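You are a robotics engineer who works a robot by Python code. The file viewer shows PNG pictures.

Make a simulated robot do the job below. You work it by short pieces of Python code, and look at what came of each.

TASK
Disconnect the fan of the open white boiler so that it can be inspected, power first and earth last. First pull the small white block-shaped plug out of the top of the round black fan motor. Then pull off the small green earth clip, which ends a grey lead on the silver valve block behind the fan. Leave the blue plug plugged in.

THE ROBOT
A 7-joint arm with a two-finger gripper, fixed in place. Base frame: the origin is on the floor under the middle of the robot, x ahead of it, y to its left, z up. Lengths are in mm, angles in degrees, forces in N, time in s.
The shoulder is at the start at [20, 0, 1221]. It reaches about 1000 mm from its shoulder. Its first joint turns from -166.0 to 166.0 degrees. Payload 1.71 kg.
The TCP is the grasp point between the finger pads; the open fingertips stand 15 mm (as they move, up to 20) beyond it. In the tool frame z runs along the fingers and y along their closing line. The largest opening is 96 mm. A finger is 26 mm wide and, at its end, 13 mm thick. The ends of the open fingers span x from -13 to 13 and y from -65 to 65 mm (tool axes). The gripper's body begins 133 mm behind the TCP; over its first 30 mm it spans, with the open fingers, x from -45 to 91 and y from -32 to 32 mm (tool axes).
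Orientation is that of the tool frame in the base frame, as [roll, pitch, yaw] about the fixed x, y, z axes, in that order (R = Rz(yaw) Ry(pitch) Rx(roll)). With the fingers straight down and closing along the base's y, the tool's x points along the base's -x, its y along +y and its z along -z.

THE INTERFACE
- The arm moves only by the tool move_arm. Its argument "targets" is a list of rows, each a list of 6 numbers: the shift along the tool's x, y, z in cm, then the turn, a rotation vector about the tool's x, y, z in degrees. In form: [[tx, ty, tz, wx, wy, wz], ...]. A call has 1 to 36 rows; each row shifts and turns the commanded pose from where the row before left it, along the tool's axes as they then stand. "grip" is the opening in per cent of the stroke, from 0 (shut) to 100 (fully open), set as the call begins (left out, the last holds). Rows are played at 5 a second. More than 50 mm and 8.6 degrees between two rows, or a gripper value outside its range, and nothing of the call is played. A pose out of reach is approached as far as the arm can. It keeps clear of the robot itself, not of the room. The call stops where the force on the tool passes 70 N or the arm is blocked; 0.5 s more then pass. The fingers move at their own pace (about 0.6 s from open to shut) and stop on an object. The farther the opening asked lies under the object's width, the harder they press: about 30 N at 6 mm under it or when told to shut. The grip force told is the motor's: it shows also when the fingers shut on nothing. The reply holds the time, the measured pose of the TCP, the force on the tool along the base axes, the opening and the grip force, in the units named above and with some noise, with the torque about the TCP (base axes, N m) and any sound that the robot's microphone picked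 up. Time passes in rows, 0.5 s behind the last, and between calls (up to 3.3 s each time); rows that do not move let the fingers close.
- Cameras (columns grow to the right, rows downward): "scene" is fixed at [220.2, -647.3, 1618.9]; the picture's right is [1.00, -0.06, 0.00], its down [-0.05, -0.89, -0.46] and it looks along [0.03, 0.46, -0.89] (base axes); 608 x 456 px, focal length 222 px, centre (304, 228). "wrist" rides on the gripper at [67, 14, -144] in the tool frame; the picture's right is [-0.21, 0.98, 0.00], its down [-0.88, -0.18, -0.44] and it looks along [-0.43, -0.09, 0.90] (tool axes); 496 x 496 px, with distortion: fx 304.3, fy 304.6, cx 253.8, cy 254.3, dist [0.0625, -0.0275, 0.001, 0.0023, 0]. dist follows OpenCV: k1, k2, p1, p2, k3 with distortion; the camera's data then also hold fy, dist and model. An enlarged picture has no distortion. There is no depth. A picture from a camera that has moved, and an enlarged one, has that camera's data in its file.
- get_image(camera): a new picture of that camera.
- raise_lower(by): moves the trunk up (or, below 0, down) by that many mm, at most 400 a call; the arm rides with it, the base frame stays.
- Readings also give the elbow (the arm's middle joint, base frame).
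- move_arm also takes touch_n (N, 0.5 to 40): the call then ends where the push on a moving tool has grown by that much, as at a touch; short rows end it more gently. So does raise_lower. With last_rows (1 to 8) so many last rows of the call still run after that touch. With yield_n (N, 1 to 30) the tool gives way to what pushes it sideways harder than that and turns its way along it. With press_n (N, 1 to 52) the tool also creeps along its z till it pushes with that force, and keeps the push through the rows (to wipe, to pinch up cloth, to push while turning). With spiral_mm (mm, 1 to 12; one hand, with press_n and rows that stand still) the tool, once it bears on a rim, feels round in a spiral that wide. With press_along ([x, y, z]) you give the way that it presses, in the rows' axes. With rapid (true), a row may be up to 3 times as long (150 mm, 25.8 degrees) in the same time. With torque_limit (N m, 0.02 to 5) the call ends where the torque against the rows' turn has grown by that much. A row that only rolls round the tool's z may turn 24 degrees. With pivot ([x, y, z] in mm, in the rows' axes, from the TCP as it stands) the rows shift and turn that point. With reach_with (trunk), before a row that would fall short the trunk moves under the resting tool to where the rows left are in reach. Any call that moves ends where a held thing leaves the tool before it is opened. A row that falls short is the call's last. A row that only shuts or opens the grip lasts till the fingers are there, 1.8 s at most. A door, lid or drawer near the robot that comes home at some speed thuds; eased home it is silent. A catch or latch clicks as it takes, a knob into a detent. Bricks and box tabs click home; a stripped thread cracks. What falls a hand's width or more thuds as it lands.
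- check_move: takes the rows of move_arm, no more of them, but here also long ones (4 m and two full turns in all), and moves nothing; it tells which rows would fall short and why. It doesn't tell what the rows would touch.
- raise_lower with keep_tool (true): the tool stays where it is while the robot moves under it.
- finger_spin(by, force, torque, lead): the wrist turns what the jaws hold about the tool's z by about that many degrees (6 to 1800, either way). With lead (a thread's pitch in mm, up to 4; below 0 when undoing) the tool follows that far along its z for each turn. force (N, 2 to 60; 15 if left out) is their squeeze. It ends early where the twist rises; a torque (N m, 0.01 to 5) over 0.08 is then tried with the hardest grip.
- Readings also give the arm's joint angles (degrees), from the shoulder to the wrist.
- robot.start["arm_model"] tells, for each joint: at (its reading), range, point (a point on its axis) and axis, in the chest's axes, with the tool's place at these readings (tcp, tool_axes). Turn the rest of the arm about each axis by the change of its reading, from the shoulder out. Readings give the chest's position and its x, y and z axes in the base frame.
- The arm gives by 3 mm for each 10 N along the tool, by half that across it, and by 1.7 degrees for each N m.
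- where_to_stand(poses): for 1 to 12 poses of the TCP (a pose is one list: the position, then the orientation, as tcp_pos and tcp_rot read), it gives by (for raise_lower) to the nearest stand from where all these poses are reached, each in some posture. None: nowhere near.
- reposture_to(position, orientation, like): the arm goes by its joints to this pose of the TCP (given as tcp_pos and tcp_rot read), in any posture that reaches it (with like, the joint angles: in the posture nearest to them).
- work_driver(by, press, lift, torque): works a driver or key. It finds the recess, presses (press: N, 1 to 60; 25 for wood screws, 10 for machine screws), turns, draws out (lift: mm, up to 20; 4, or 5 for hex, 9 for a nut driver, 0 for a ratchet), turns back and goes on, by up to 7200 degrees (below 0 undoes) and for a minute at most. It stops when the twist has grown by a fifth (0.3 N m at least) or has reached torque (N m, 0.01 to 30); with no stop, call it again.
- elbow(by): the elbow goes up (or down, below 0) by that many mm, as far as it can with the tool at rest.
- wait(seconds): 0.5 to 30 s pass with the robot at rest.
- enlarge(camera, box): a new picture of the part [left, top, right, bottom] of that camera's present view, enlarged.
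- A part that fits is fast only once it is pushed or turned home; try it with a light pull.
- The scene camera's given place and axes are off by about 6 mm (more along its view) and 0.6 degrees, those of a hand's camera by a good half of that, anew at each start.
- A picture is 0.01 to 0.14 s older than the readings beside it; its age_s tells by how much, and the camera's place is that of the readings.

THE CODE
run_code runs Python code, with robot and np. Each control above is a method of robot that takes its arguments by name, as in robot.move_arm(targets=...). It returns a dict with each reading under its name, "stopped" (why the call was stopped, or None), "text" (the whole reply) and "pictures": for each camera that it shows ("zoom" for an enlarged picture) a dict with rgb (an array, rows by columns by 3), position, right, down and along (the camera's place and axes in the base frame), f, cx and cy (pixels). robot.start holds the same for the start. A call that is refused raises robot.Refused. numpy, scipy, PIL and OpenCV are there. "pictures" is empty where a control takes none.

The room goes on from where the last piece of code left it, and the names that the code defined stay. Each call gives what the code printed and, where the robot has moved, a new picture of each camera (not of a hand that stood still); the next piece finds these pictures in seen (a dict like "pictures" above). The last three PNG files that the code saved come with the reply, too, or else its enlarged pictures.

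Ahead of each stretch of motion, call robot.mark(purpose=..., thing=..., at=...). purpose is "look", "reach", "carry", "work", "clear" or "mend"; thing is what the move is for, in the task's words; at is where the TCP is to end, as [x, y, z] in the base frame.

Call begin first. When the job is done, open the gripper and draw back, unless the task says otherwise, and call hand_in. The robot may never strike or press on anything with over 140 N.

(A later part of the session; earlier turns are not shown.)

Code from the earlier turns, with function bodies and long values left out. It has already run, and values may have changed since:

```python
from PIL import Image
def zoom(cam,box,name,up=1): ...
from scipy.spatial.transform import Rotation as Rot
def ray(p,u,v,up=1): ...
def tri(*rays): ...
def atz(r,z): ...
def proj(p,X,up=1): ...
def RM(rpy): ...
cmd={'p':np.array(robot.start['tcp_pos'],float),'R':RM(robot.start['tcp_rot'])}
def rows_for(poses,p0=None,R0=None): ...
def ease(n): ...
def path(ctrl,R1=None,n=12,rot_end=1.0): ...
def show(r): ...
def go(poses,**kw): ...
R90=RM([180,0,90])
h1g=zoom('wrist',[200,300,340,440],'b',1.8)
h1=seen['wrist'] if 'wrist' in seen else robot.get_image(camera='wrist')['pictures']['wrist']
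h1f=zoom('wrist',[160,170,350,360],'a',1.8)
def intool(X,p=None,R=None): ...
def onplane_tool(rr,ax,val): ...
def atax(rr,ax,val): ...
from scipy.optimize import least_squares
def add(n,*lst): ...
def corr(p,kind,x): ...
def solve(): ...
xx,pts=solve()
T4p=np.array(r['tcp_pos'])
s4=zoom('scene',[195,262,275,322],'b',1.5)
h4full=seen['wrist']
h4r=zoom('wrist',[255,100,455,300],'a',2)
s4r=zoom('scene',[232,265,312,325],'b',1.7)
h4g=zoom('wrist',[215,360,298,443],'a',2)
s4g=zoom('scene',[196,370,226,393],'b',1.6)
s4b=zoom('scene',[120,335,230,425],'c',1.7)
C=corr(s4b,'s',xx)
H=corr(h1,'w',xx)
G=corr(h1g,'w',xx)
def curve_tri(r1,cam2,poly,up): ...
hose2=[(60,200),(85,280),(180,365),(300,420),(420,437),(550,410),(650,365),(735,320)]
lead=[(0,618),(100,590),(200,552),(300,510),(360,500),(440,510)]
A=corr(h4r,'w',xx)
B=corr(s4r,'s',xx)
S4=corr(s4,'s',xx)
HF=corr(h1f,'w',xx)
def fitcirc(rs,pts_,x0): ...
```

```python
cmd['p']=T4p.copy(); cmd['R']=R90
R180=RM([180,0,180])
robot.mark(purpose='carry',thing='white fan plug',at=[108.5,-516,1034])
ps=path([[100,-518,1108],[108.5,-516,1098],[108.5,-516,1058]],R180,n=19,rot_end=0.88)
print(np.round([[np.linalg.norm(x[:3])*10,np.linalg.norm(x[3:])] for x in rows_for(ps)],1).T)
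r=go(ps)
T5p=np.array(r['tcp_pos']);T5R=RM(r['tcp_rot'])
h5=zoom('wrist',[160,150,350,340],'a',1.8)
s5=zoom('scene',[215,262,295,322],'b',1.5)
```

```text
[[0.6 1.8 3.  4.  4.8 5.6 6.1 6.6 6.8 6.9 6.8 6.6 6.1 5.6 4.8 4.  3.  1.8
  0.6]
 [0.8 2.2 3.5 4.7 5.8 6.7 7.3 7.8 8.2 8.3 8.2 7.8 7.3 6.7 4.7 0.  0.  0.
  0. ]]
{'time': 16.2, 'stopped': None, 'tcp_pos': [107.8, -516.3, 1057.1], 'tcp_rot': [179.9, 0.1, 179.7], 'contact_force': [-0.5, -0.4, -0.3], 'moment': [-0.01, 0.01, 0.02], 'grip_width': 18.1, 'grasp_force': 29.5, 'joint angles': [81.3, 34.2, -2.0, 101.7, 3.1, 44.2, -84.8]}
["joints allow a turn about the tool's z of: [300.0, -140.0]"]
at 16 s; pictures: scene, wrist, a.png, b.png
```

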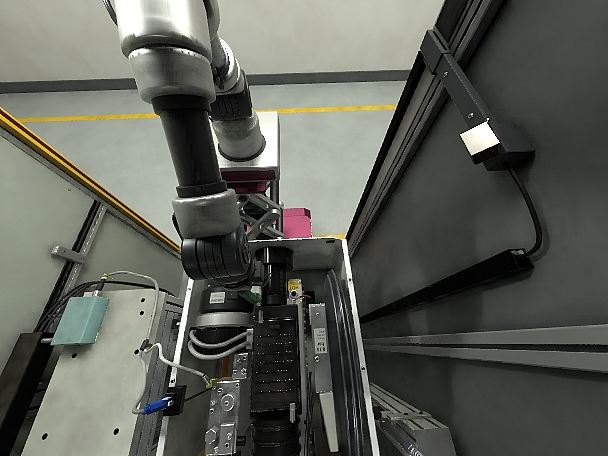

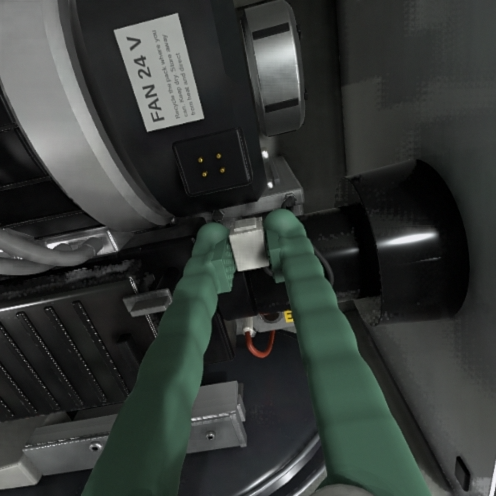

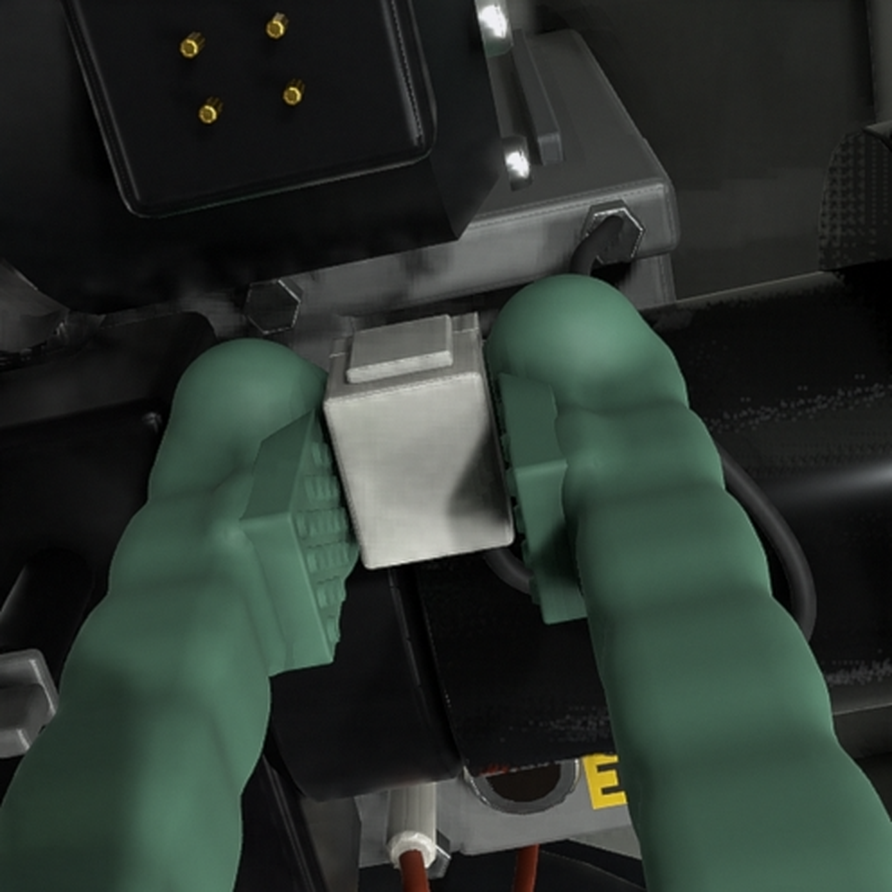

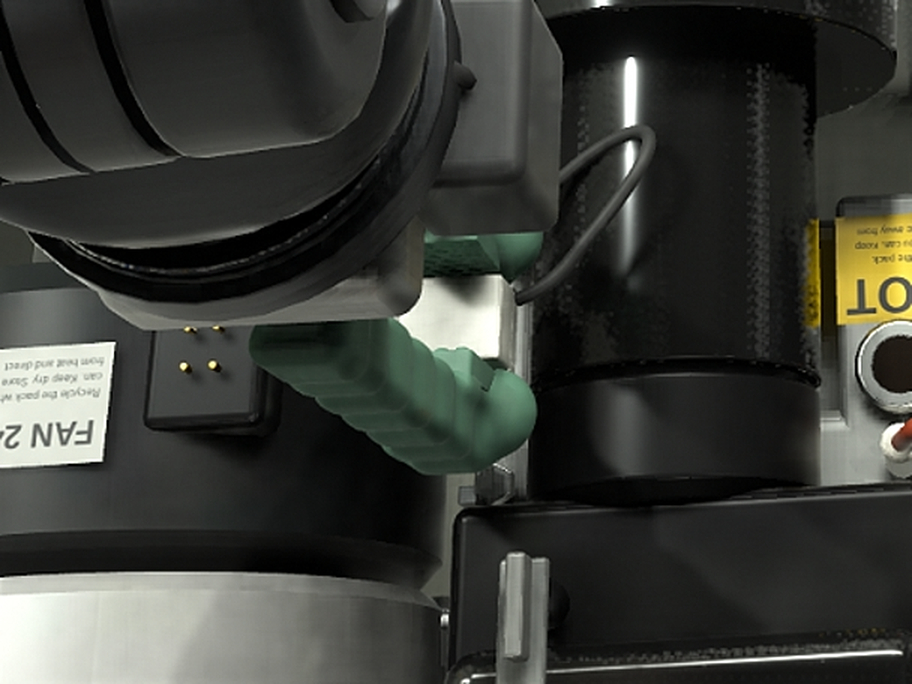

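```python
cmd['p']=T5p.copy()
r=go(path([[108.0,-516,1031]],n=9),touch_n=3)
T6p=np.array(r['tcp_pos']);T6R=RM(r['tcp_rot'])
h6=zoom('wrist',[160,150,350,340],'a',1.8)
s6=zoom('scene',[225,270,285,315],'b',1.5)
for nm in 'ab':
    im=np.array(Image.open(nm+'.png')).astype(float)/255
    Image.fromarray((im**0.6*255).astype(np.uint8)).save(nm+'.png')
```

```text
{'time': 18.3, 'stopped': None, 'tcp_pos': [107.2, -516.9, 1033.2], 'tcp_rot': [179.9, 0.1, 179.7], 'contact_force': [-1.2, -0.6, 0.6], 'moment': [0.0, -0.02, -0.02], 'grip_width': 18.1, 'grasp_force': 30.0, 'joint angles': [81.5, 36.6, -1.7, 102.5, 3.1, 41.0, -85.0]}
["joints allow a turn about the tool's z of: [300.0, -140.0]"]
at 18 s; pictures: scene, wrist, a.png, b.png
```

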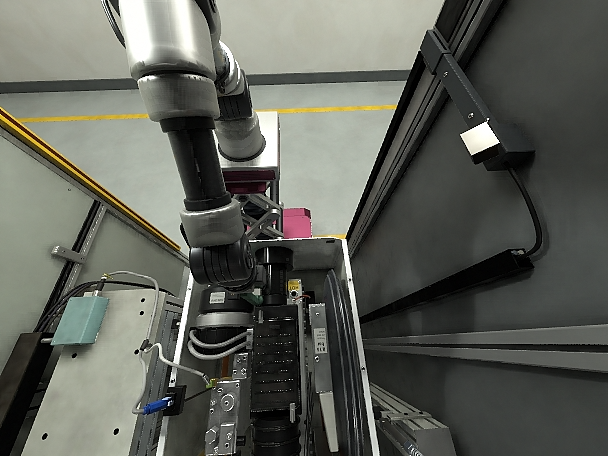

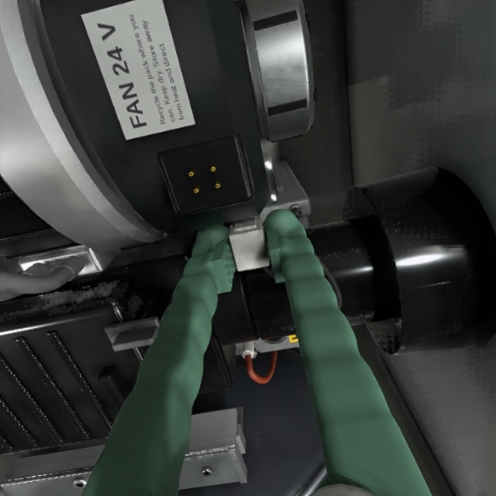

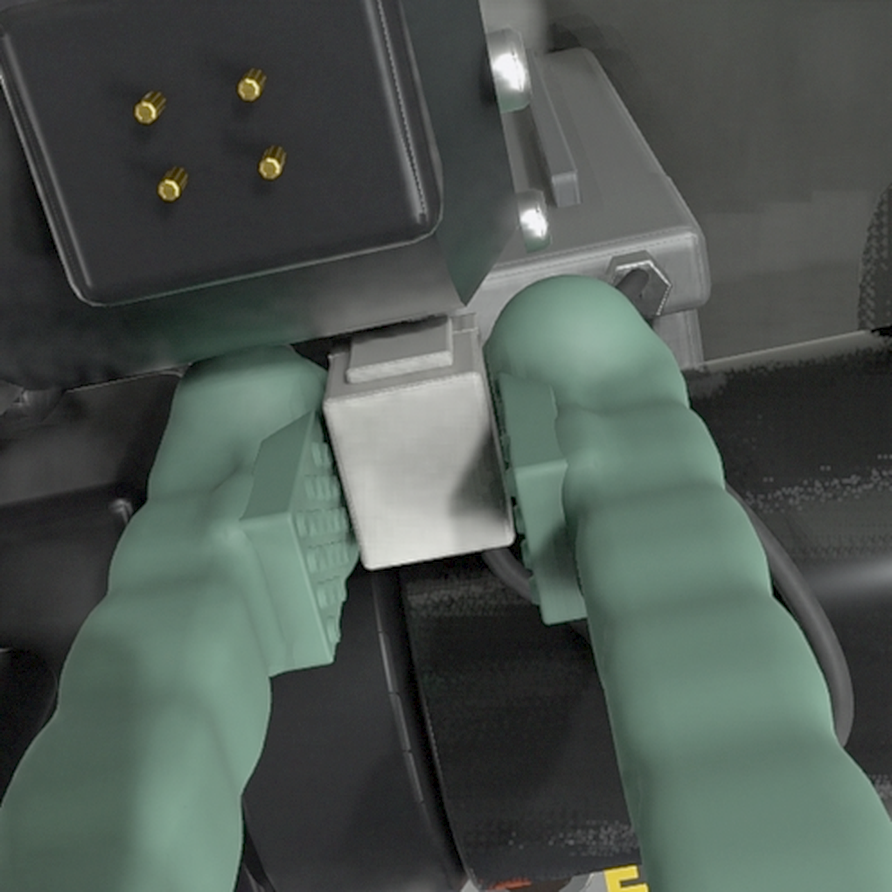

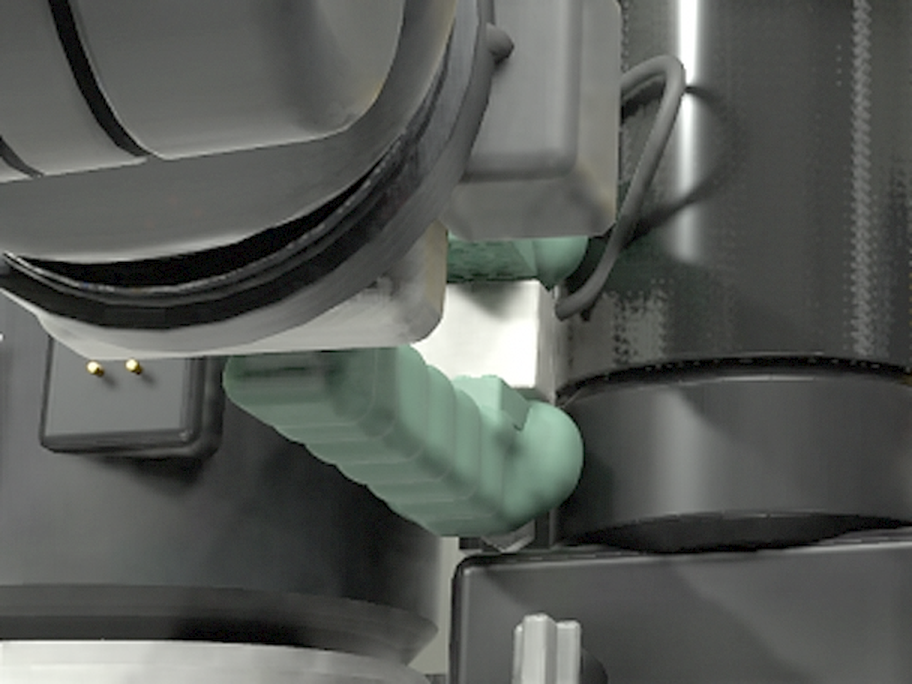

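```python
robot.mark(purpose='clear',thing='white fan plug',at=[107.5,-516.5,1033])
r=go([(cmd['p'].copy(),R180)]*2,grip=29)
h7=zoom('wrist',[160,150,350,340],'a',1.8)
s7=zoom('scene',[225,270,285,315],'b',1.5)
for nm in 'ab':
    im=np.array(Image.open(nm+'.png')).astype(float)/255
    Image.fromarray((im**0.6*255).astype(np.uint8)).save(nm+'.png')
```

```text
{'time': 19.0, 'stopped': None, 'tcp_pos': [107.3, -516.6, 1033.2], 'tcp_rot': [179.9, 0.0, 179.8], 'contact_force': [-1.3, 0.4, 0.9], 'moment': [0.01, 0.0, 0.02], 'grip_width': 27.6, 'grasp_force': 0.0, 'joint angles': [81.4, 36.5, -1.7, 102.5, 3.0, 41.0, -84.9]}
['mean force: [-1.27, 0.06, 0.83]', "joints allow a turn about the tool's z of: [300.0, -140.0]"]
at 19 s; pictures: scene, wrist, a.png, b.png
```

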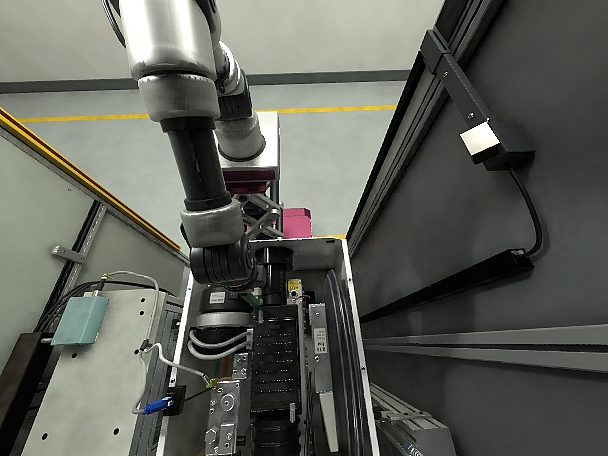

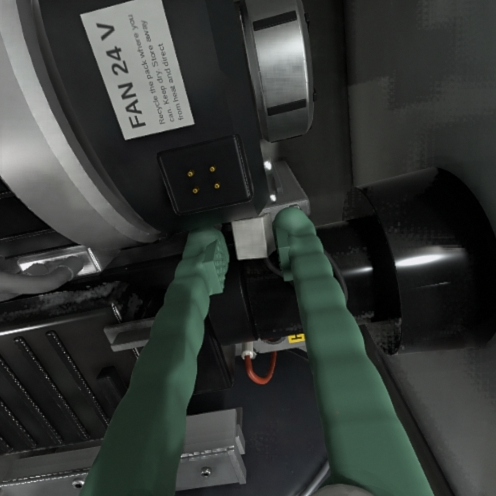

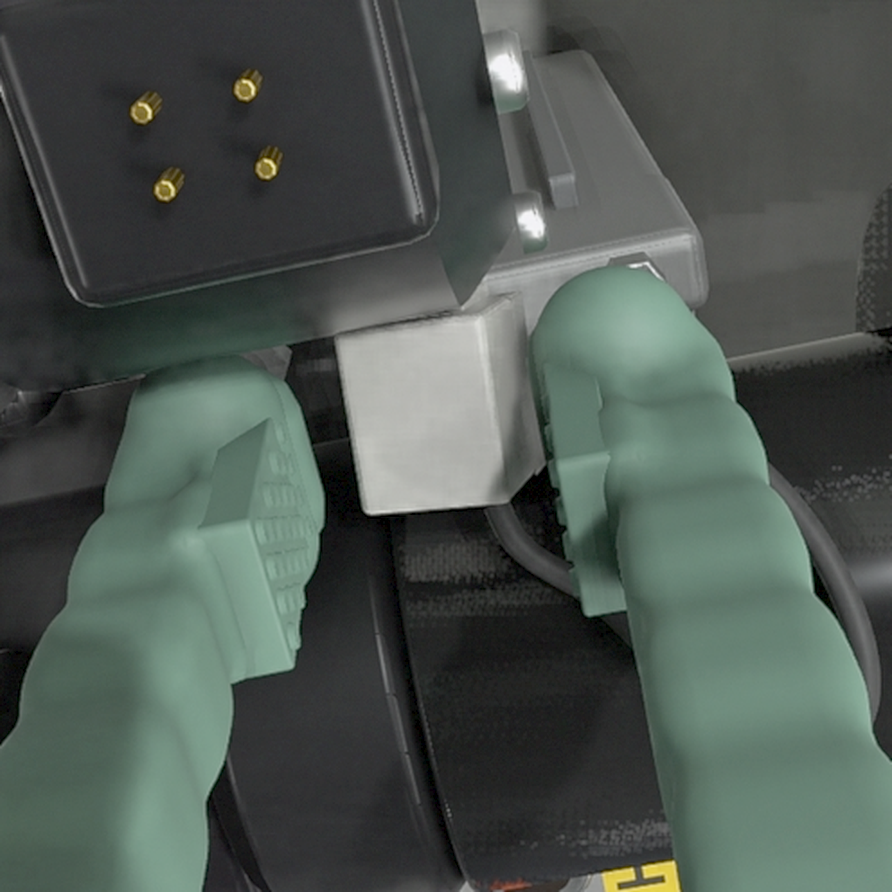

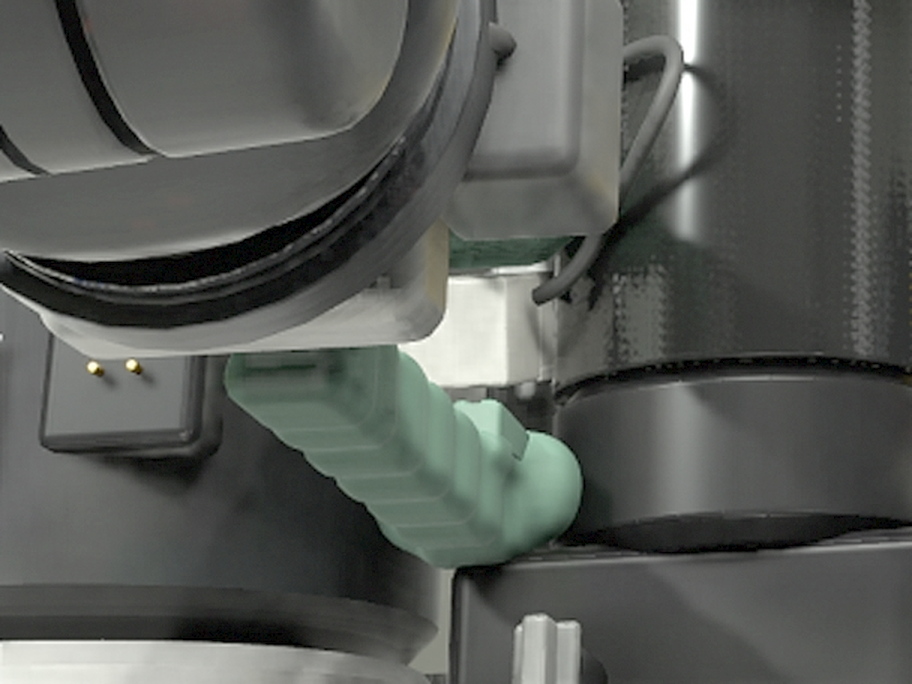

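```python
def path2(ctrl,R1,n,rs,re):
    ps=path(ctrl,None,n); R0=cmd['R']; rv=(R0.inv()*R1).as_rotvec()
    out=[]
    for (p,_),e in zip(ps,ease(n)):
        t=np.clip((e-rs)/(re-rs),0,1); t=0.5*t+0.5*t*t*(3-2*t)
        out.append((p,R0*Rot.from_rotvec(rv*t)))
    return out
cmd['p']=np.array(r['tcp_pos']); 
R131=RM([180,0,131])
x,y=cmd['p'][:2]
ps=path2([[x,y,1110],[x,y,1150],[x,y,1150],[28,-704,1150],[28,-704,1105]],R131,20,0.15,1.0)
print(np.round([p for p,_ in ps]))
print(np.round([[np.linalg.norm(x[:3])*10,np.linalg.norm(x[3:])] for x in rows_for(ps)],1).T)
ck=robot.check_move(targets=rows_for(ps))['text'];print(ck)
if 'every row' in ck:
    robot.mark(purpose='reach',thing='green earth clip',at=[28,-704,1105])
    r=go(ps)
    T8p=np.array(r['tcp_pos']);T8R=RM(r['tcp_rot'])
    h8=zoom('wrist',[195,165,305,275],'a',1.8)
    s8=zoom('scene',[175,355,245,408],'b',1.5)
    s8p=zoom('scene',[215,265,295,325],'c',1.5)
```

```text
[[ 107. -517. 1035.]
 [ 107. -517. 1041.]
 [ 107. -517. 1051.]
 [ 107. -517. 1063.]
 [ 107. -517. 1079.]
 [ 107. -518. 1097.]
 [ 105. -522. 1116.]
 [  99. -535. 1132.]
 [  91. -555. 1139.]
 [  82. -576. 1142.]
 [  73. -597. 1142.]
 [  64. -618. 1141.]
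 [  56. -638. 1138.]
 [  48. -656. 1135.]
 [  42. -672. 1130.]
 [  36. -685. 1125.]
 [  32. -696. 1119.]
 [  29. -702. 1112.]
 [  28. -704. 1107.]
 [  28. -704. 1105.]]
[[ 2.   5.9  9.5 12.7 15.6 18.  19.9 21.2 22.4 23.  23.1 22.5 21.5 20.
  18.  15.6 12.7  9.4  5.8  2. ]
 [ 0.   0.   0.   0.   0.   2.1  3.   4.   4.7  5.3  5.5  5.4  4.9  4.3
   3.4  2.6  1.8  1.2  0.6  0.2]]
every row is in reach
{'time': 23.4, 'stopped': None, 'tcp_pos': [27.5, -702.6, 1104.3], 'tcp_rot': [180.0, -0.3, 131.0], 'contact_force': [0.4, 0.0, 0.2], 'moment': [-0.03, -0.02, -0.03], 'grip_width': 27.6, 'grasp_force': 0.2, 'joint angles': [86.8, 59.8, -12.9, 42.5, 12.1, 78.9, -46.8]}
["joints allow a turn about the tool's z of: [230.0, -140.0]"]
at 23 s; pictures: scene, wrist, a.png, b.png, c.png
```

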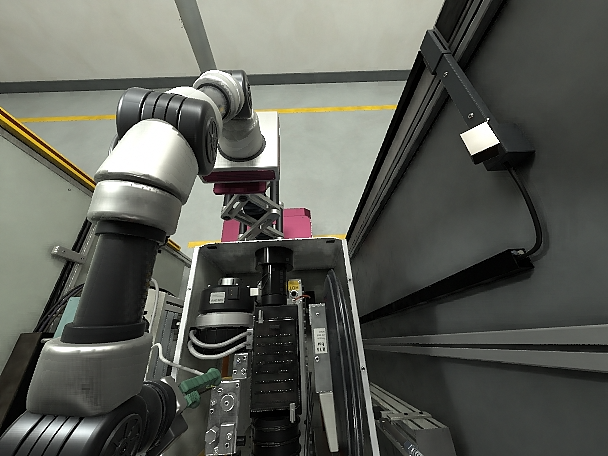

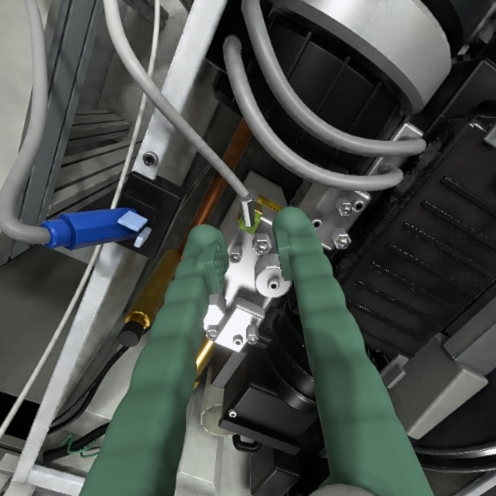

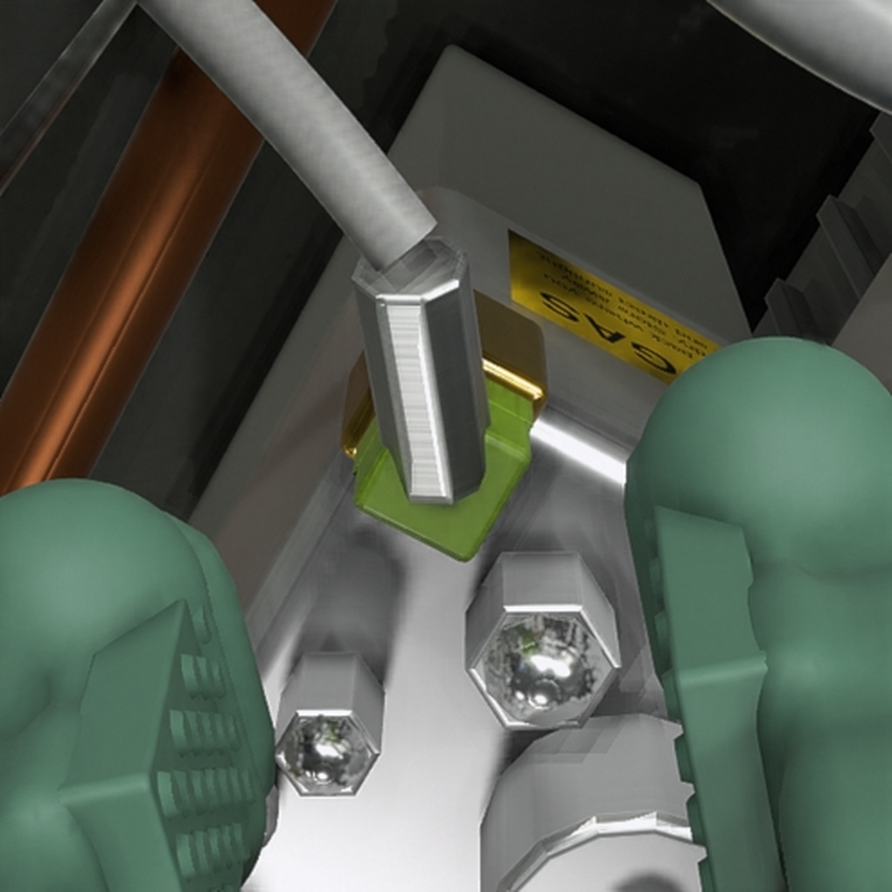

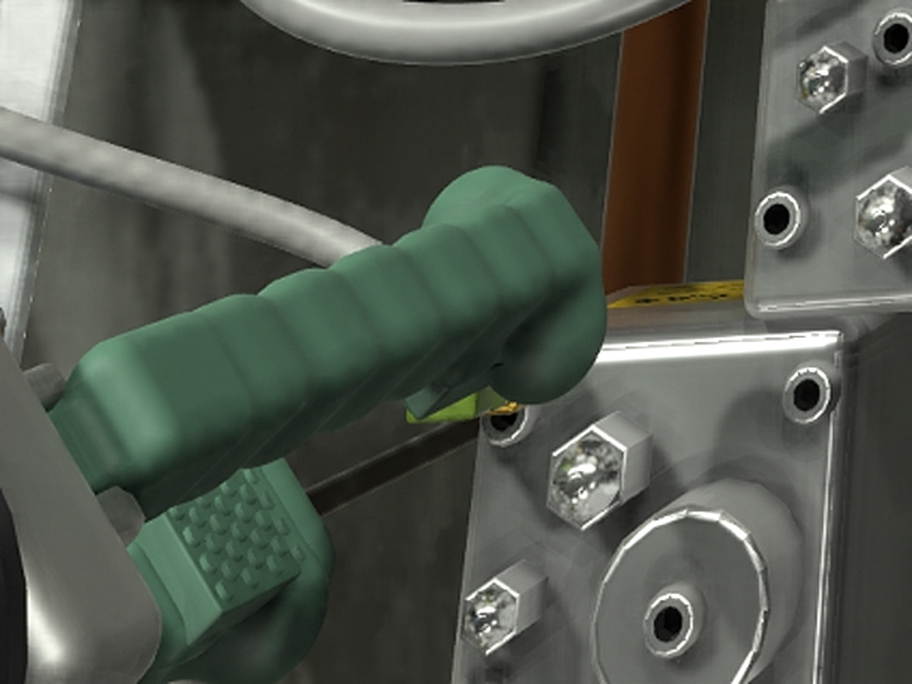

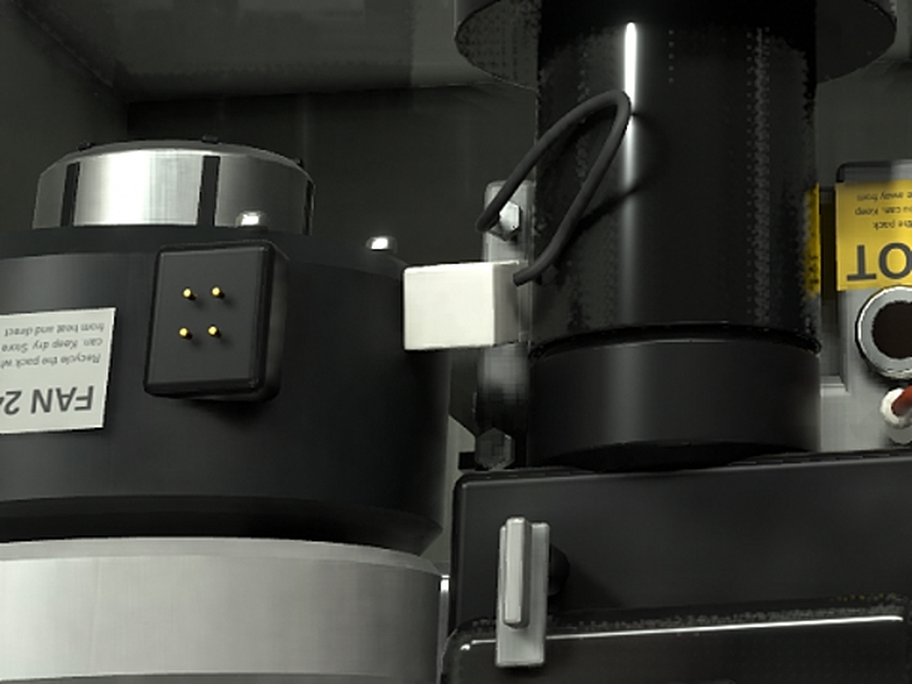

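```python
H8=corr(h8,'w',xx);A=corr(h4g,'w',xx);B=corr(s4g,'s',xx)
P={}
for n,c,a,b in [('--',(354,505),(450,641),(363,521)),('-+',(468,562),(581,622),(497,517)),('++',(531,458),(558,533),(512,358)),('brass ++',(545,400),None,(592,316)),('hex',(543,667),(762,515),(722,628)),('ferr low',(447,500),(520,608),(443,452))]:
    rs=[ray(H8,*c,1.8),ray(B,*b,1.6)]+([ray(A,*a,2)] if a else [])
    X,e=tri(*rs); P[n]=X; print(n,X,e,intool(X,T8p,T8R))
    if a: print('    wrist only',tri(ray(H8,*c,1.8),ray(A,*a,2)), 'h8+scene',tri(ray(H8,*c,1.8),ray(B,*b,1.6)))
for z in (1058,1060,1062):
    a=atz(ray(H8,354,505,1.8),z);b=atz(ray(H8,531,458,1.8),z);c=atz(ray(H8,468,562,1.8),z)
    print(z,a,b,c,(a+b)/2,intool((a+b)/2,T8p,T8R))
S8=corr(s8,'s',xx)
print('small hex',tri(ray(H8,328,753,1.8),ray(S8,490,617,1.5)))
F8=corr(seen['wrist'],'w',xx)
print('boss',tri(ray(F8,274,286),ray(S8,668,624,1.5)))
print('hole',atz(ray(S8,806,395,1.5),1032))
h8b=zoom('wrist',[200,160,380,340],'a',2)
s8b=zoom('scene',[200,345,270,425],'b',1.9)
```

```text
-- [  22.3 -708.  1061.7] [1.5, 0.9, 0.8] [-0.9 -7.5 42.6]
    wrist only (array([  22. , -706.4, 1063.6]), [0.8, 0.8]) h8+scene (array([  21.9, -708.6, 1057.9]), [0.6, 0.6])
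-+ [  32.7 -708.2 1061.4] [1.7, 1.0, 0.9] [-7.9  0.3 42.9]
    wrist only (array([  32.4, -706.3, 1063.5]), [0.9, 0.9]) h8+scene (array([  32.4, -708.8, 1057.6]), [0.9, 0.9])
++ [  32.7 -697.8 1061.6] [1.6, 0.9, 0.8] [-0.   7.1 42.7]
    wrist only (array([  32.5, -696.3, 1063.2]), [1.0, 1.0]) h8+scene (array([  32.3, -698.2, 1058.2]), [0.9, 0.9])
brass ++ [  33.7 -697.2 1044.1] [0.8, 0.8] [-0.3  8.2 60.2]
hex [  46.7 -718.9 1046.1] [1.4, 0.8, 0.8] [-25.2   3.8  58.1]
    wrist only (array([  46.2, -717.3, 1047.8]), [0.8, 0.8]) h8+scene (array([  46.6, -719.4, 1042.9]), [0.6, 0.6])
ferr low [  28.5 -703.7 1063. ] [1.6, 0.9, 0.9] [-1.7  0.  41.3]
    wrist only (array([  28.2, -702.1, 1064.6]), [1.0, 1.0]) h8+scene (array([  28. , -704.2, 1059.2]), [0.7, 0.7])
1058 [  22.1 -708.  1058. ] [  32.6 -697.4 1058. ] [  32.6 -707.8 1058. ] [  27.35 -702.7  1058.  ] [-0.2 -0.2 46.3]
1060 [  21.8 -707.2 1060. ] [  32.2 -696.8 1060. ] [  32.2 -707.1 1060. ] [  27. -702. 1060.] [ 0.5  0.  44.3]
1062 [  21.5 -706.5 1062. ] [  31.8 -696.2 1062. ] [  31.8 -706.4 1062. ] [  26.65 -701.35 1062.  ] [ 1.3  0.2 42.3]
small hex (array([  33.5, -736.8, 1042.9]), [0.8, 0.8])
boss (array([  65.8, -736.5, 1058. ]), [1.0, 1.0])
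hole [  77.8 -712.6 1032. ]
at 23 s; pictures: a.png, b.png
```

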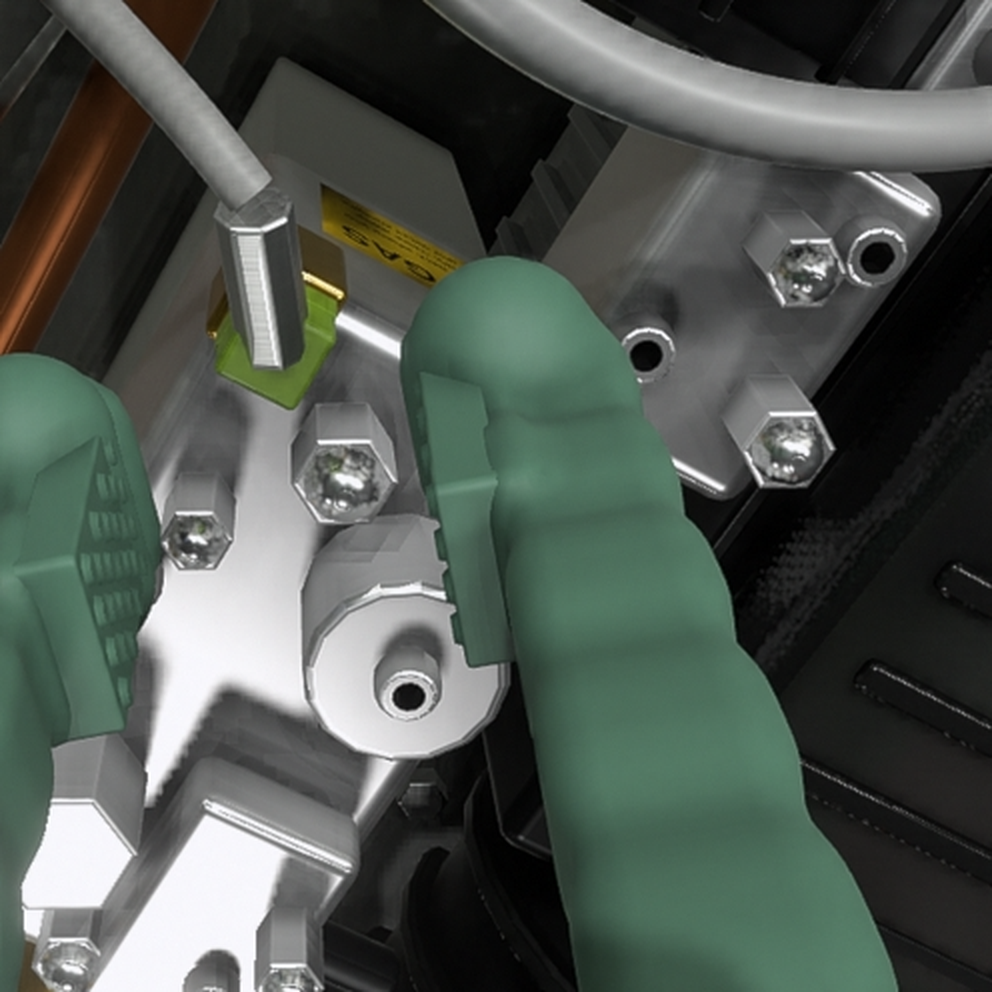

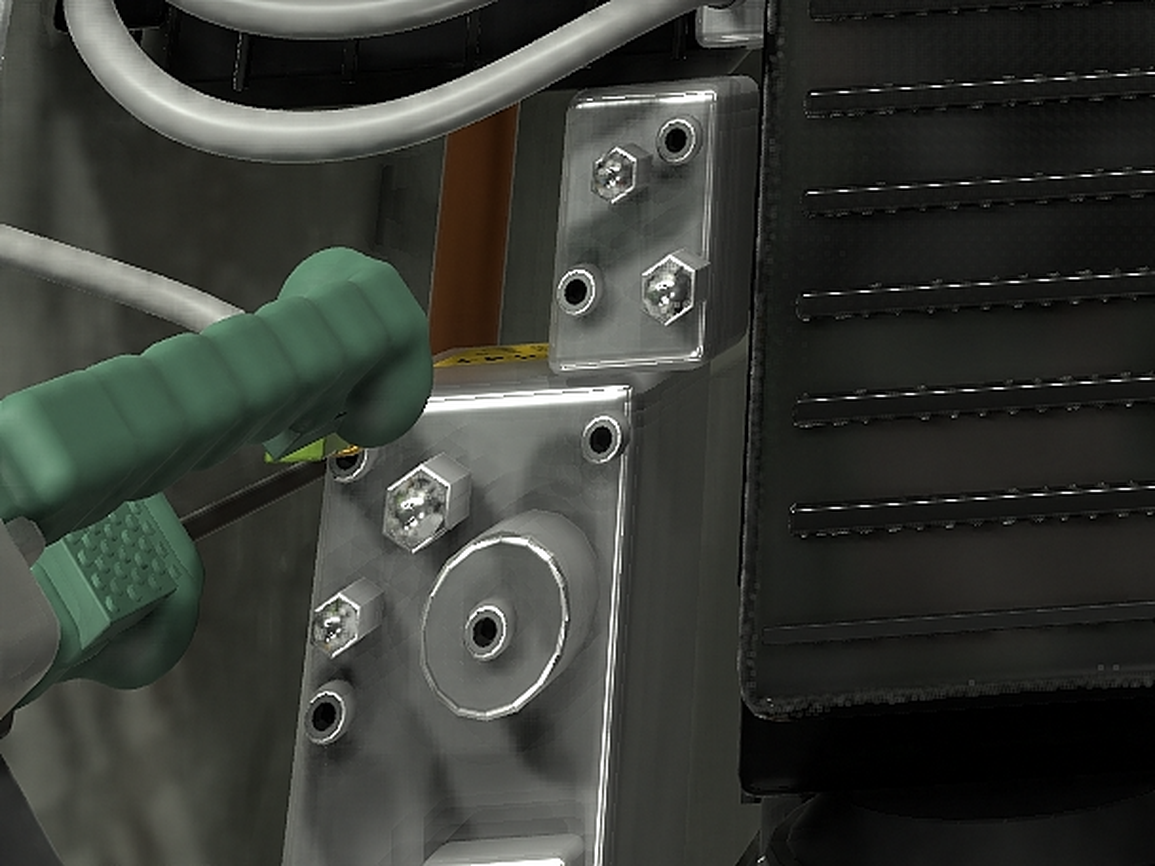

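```python
cmd['p']=T8p.copy()
robot.mark(purpose='reach',thing='green earth clip',at=[27.3,-702.5,1067.5])
r=go(path([[27.3,-702.5,1067.5]],n=7),touch_n=5)
T9p=np.array(r['tcp_pos']);T9R=RM(r['tcp_rot'])
h9=zoom('wrist',[200,190,310,300],'a',1.8)
s9=zoom('scene',[185,362,237,401],'b',1.5)
```

```text
{'time': 25.6, 'stopped': None, 'tcp_pos': [28.6, -702.6, 1067.1], 'tcp_rot': [-180.0, -0.3, 131.2], 'contact_force': [-0.8, -0.7, 0.5], 'moment': [-0.02, -0.03, 0.0], 'grip_width': 27.6, 'grasp_force': 0.0, 'joint angles': [86.4, 61.0, -12.6, 46.2, 12.3, 74.0, -47.2]}
["joints allow a turn about the tool's z of: [230.0, -140.0]"]
at 26 s; pictures: scene, wrist, a.png, b.png
```

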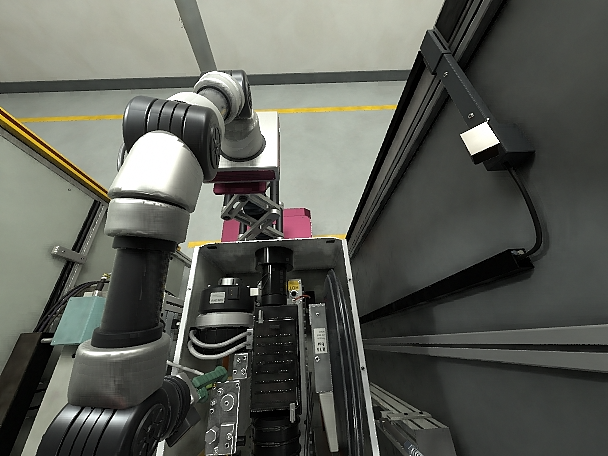

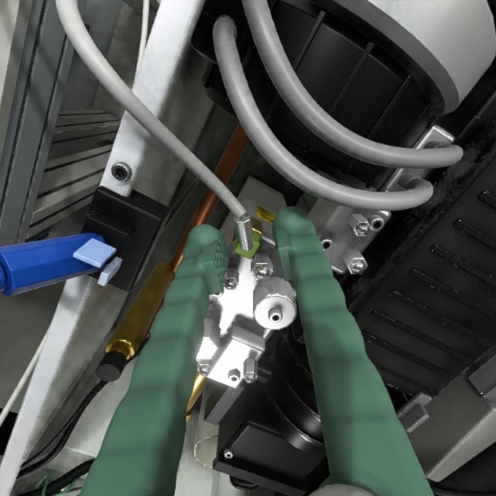

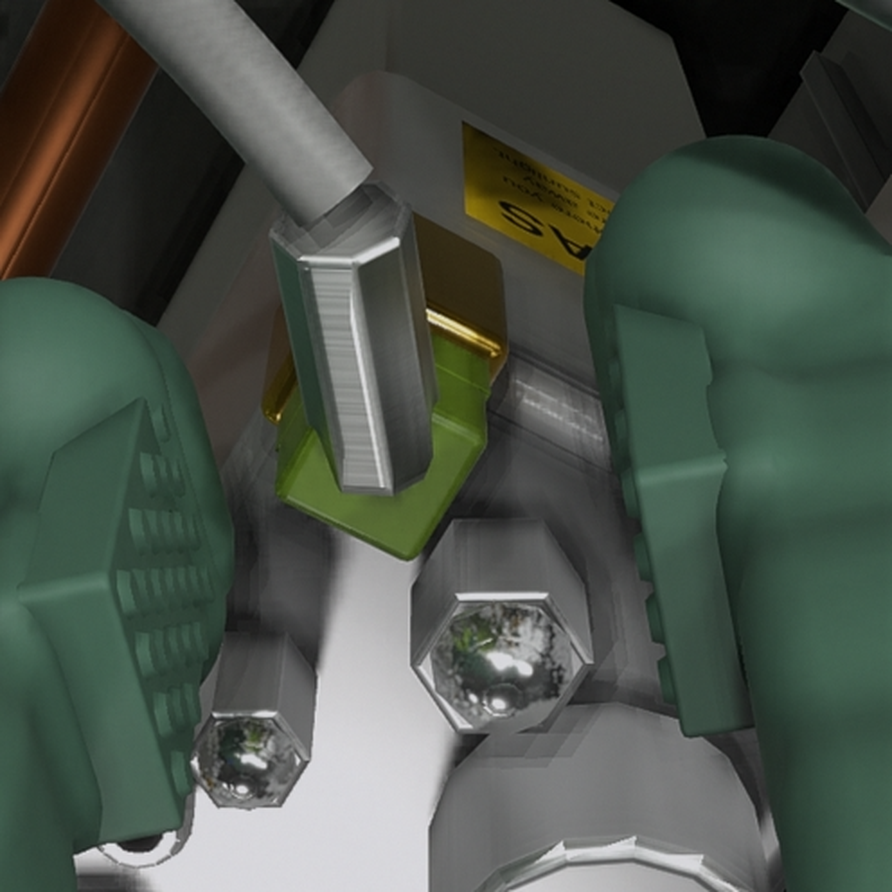

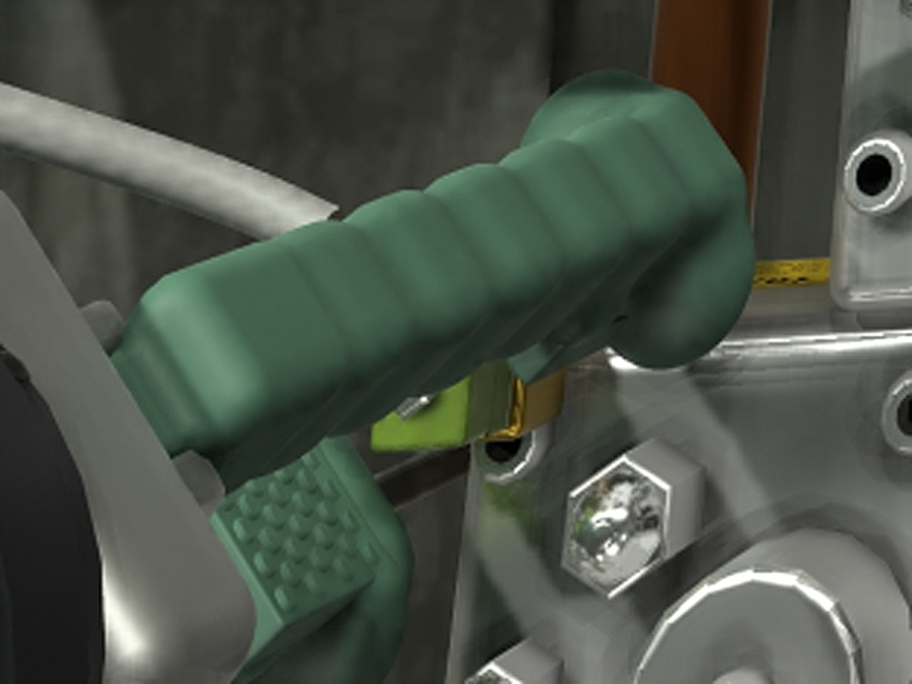

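```python
H9=corr(h9,'w',xx);S9=corr(s9,'s',xx)
for n,c,c8,b in [('--',(277,497),(354,505),(363,521)),('-+',(411,561),(468,562),(497,517)),('++',(486,432),(531,458),(512,358)),('brass ++',(503,355),(545,400),(592,316))]:
    X,e=tri(ray(H9,*c,1.8),ray(B,*b,1.6)); X2,e2=tri(ray(H9,*c,1.8),ray(H8,*c8,1.8))
    print(n,X,e,intool(X,T9p,T9R),'| wrist',X2,e2,intool(X2,T9p,T9R))
for c,b in [((135,400),None),((232,545),(412,555)),((180,825),(272,627)),]:
    if b: 
        X,e=tri(ray(H9,*c,1.8),ray(S9,*b,1.5)); print('finger',X,e,intool(X,T9p,T9R))
```

```text
-- [  22.4 -708.5 1059.1] [0.7, 0.7] [-0.4 -8.6  8. ] | wrist [  21.6 -705.9 1063.6] [0.3, 0.3] [ 2.1 -7.4  3.5]
-+ [  32.8 -708.7 1058.4] [0.9, 0.9] [-7.4 -0.9  8.7] | wrist [  31.8 -705.9 1063.1] [0.2, 0.2] [-4.6  0.2  4. ]
++ [  32.5 -698.  1058.2] [1.0, 1.0] [0.8 6.  8.9] | wrist [  33.1 -697.7 1056.6] [0.2, 0.2] [ 0.7  6.6 10.5]
brass ++ [  34.  -697.1 1044.5] [0.8, 0.8] [ 0.5  7.7 22.6] | wrist [  33.5 -695.5 1047.1] [0.2, 0.2] [ 2.   8.4 20. ]
finger [  23.7 -720.5 1044.4] [1.1, 1.1] [-10.4 -15.5  22.6]
finger [  22.9 -720.6 1083. ] [1.2, 1.2] [ -9.7 -16.1 -16. ]
at 26 s; pictures: none, as the robot has not moved
```

```python
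cmd['p']=T9p.copy()
tg=T9p+R131.apply([0,-1.0,0])
robot.mark(purpose='reach',thing='green earth clip',at=[float(v) for v in tg])
r=go([(tg,R131)]*4,grip=0)
h10=zoom('wrist',[200,190,310,300],'a',1.8)
s10=zoom('scene',[185,362,237,401],'b',1.5)
```

```text
{'time': 26.4, 'stopped': None, 'tcp_pos': [27.6, -704.1, 1068.7], 'tcp_rot': [-179.9, -0.3, 131.2], 'contact_force': [-0.2, 0.4, 2.8], 'moment': [0.0, 0.0, 0.01], 'grip_width': 15.4, 'grasp_force': 29.5, 'joint angles': [86.5, 61.1, -12.7, 45.8, 12.2, 74.2, -47.2]}
['mean force: [-0.23, -0.1, 3.14]', "joints allow a turn about the tool's z of: [230.0, -140.0]", 'heard: pop']
at 26 s; pictures: scene, wrist, a.png, b.png
```

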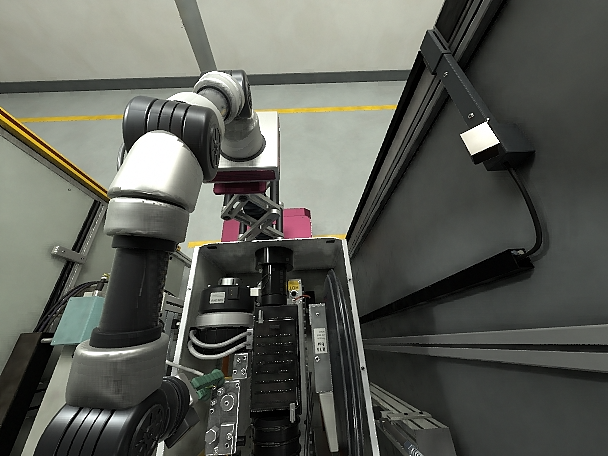

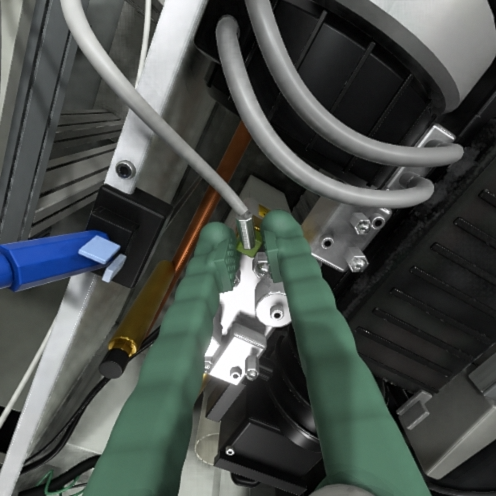

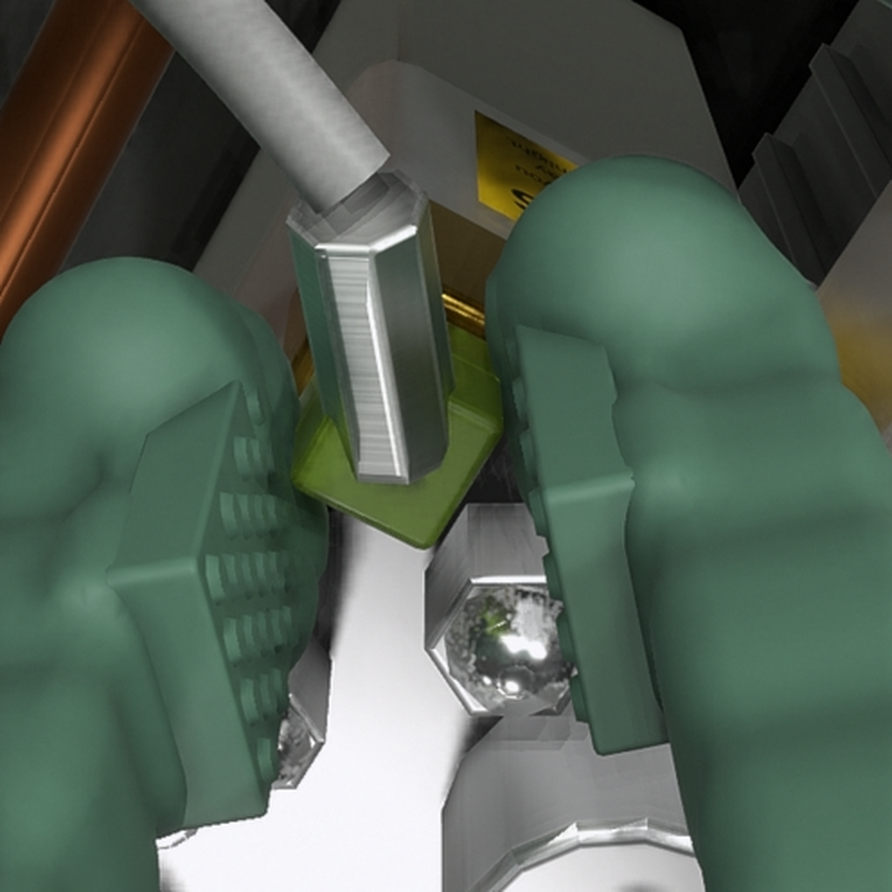

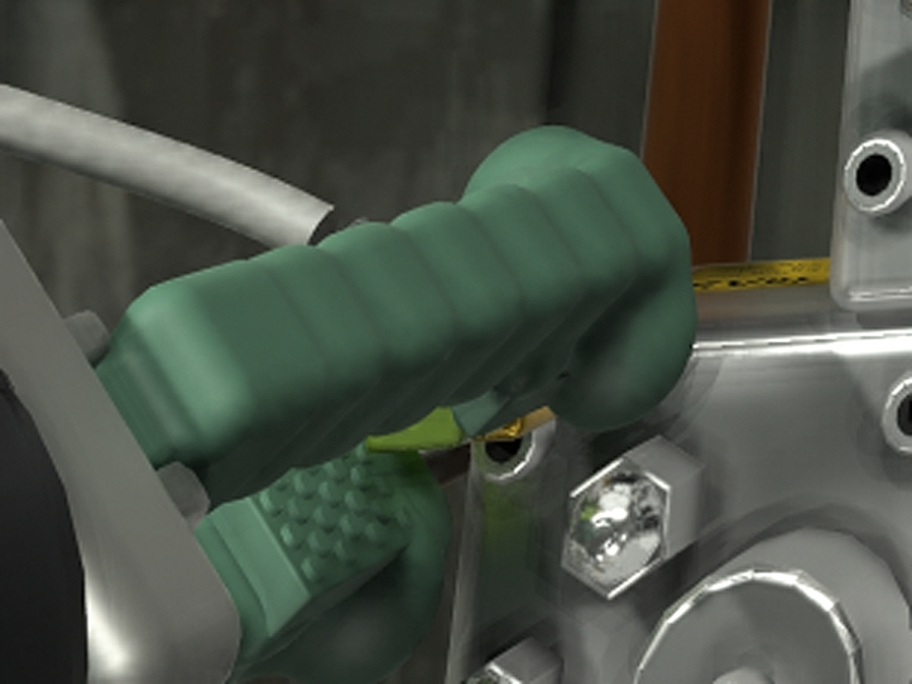

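```python
robot.mark(purpose='work',thing='green earth clip',at=[27.6,-703.5,1092])
r=go(path([cmd['p']+[0,0,24]],n=8),touch_n=30)
T11p=np.array(r['tcp_pos']);T11R=RM(r['tcp_rot'])
h11=zoom('wrist',[200,170,320,290],'a',1.8)
s11=zoom('scene',[120,330,250,430],'b',1.7)
```

```text
{'time': 28.4, 'stopped': None, 'tcp_pos': [28.5, -704.1, 1091.1], 'tcp_rot': [-179.9, -0.3, 131.2], 'contact_force': [-0.3, 0.0, -0.2], 'moment': [0.01, -0.03, 0.01], 'grip_width': 15.4, 'grasp_force': 30.1, 'joint angles': [86.8, 60.4, -12.7, 43.2, 12.0, 77.5, -46.9]}
["joints allow a turn about the tool's z of: [230.0, -140.0]"]
at 29 s; pictures: scene, wrist, a.png, b.png
```

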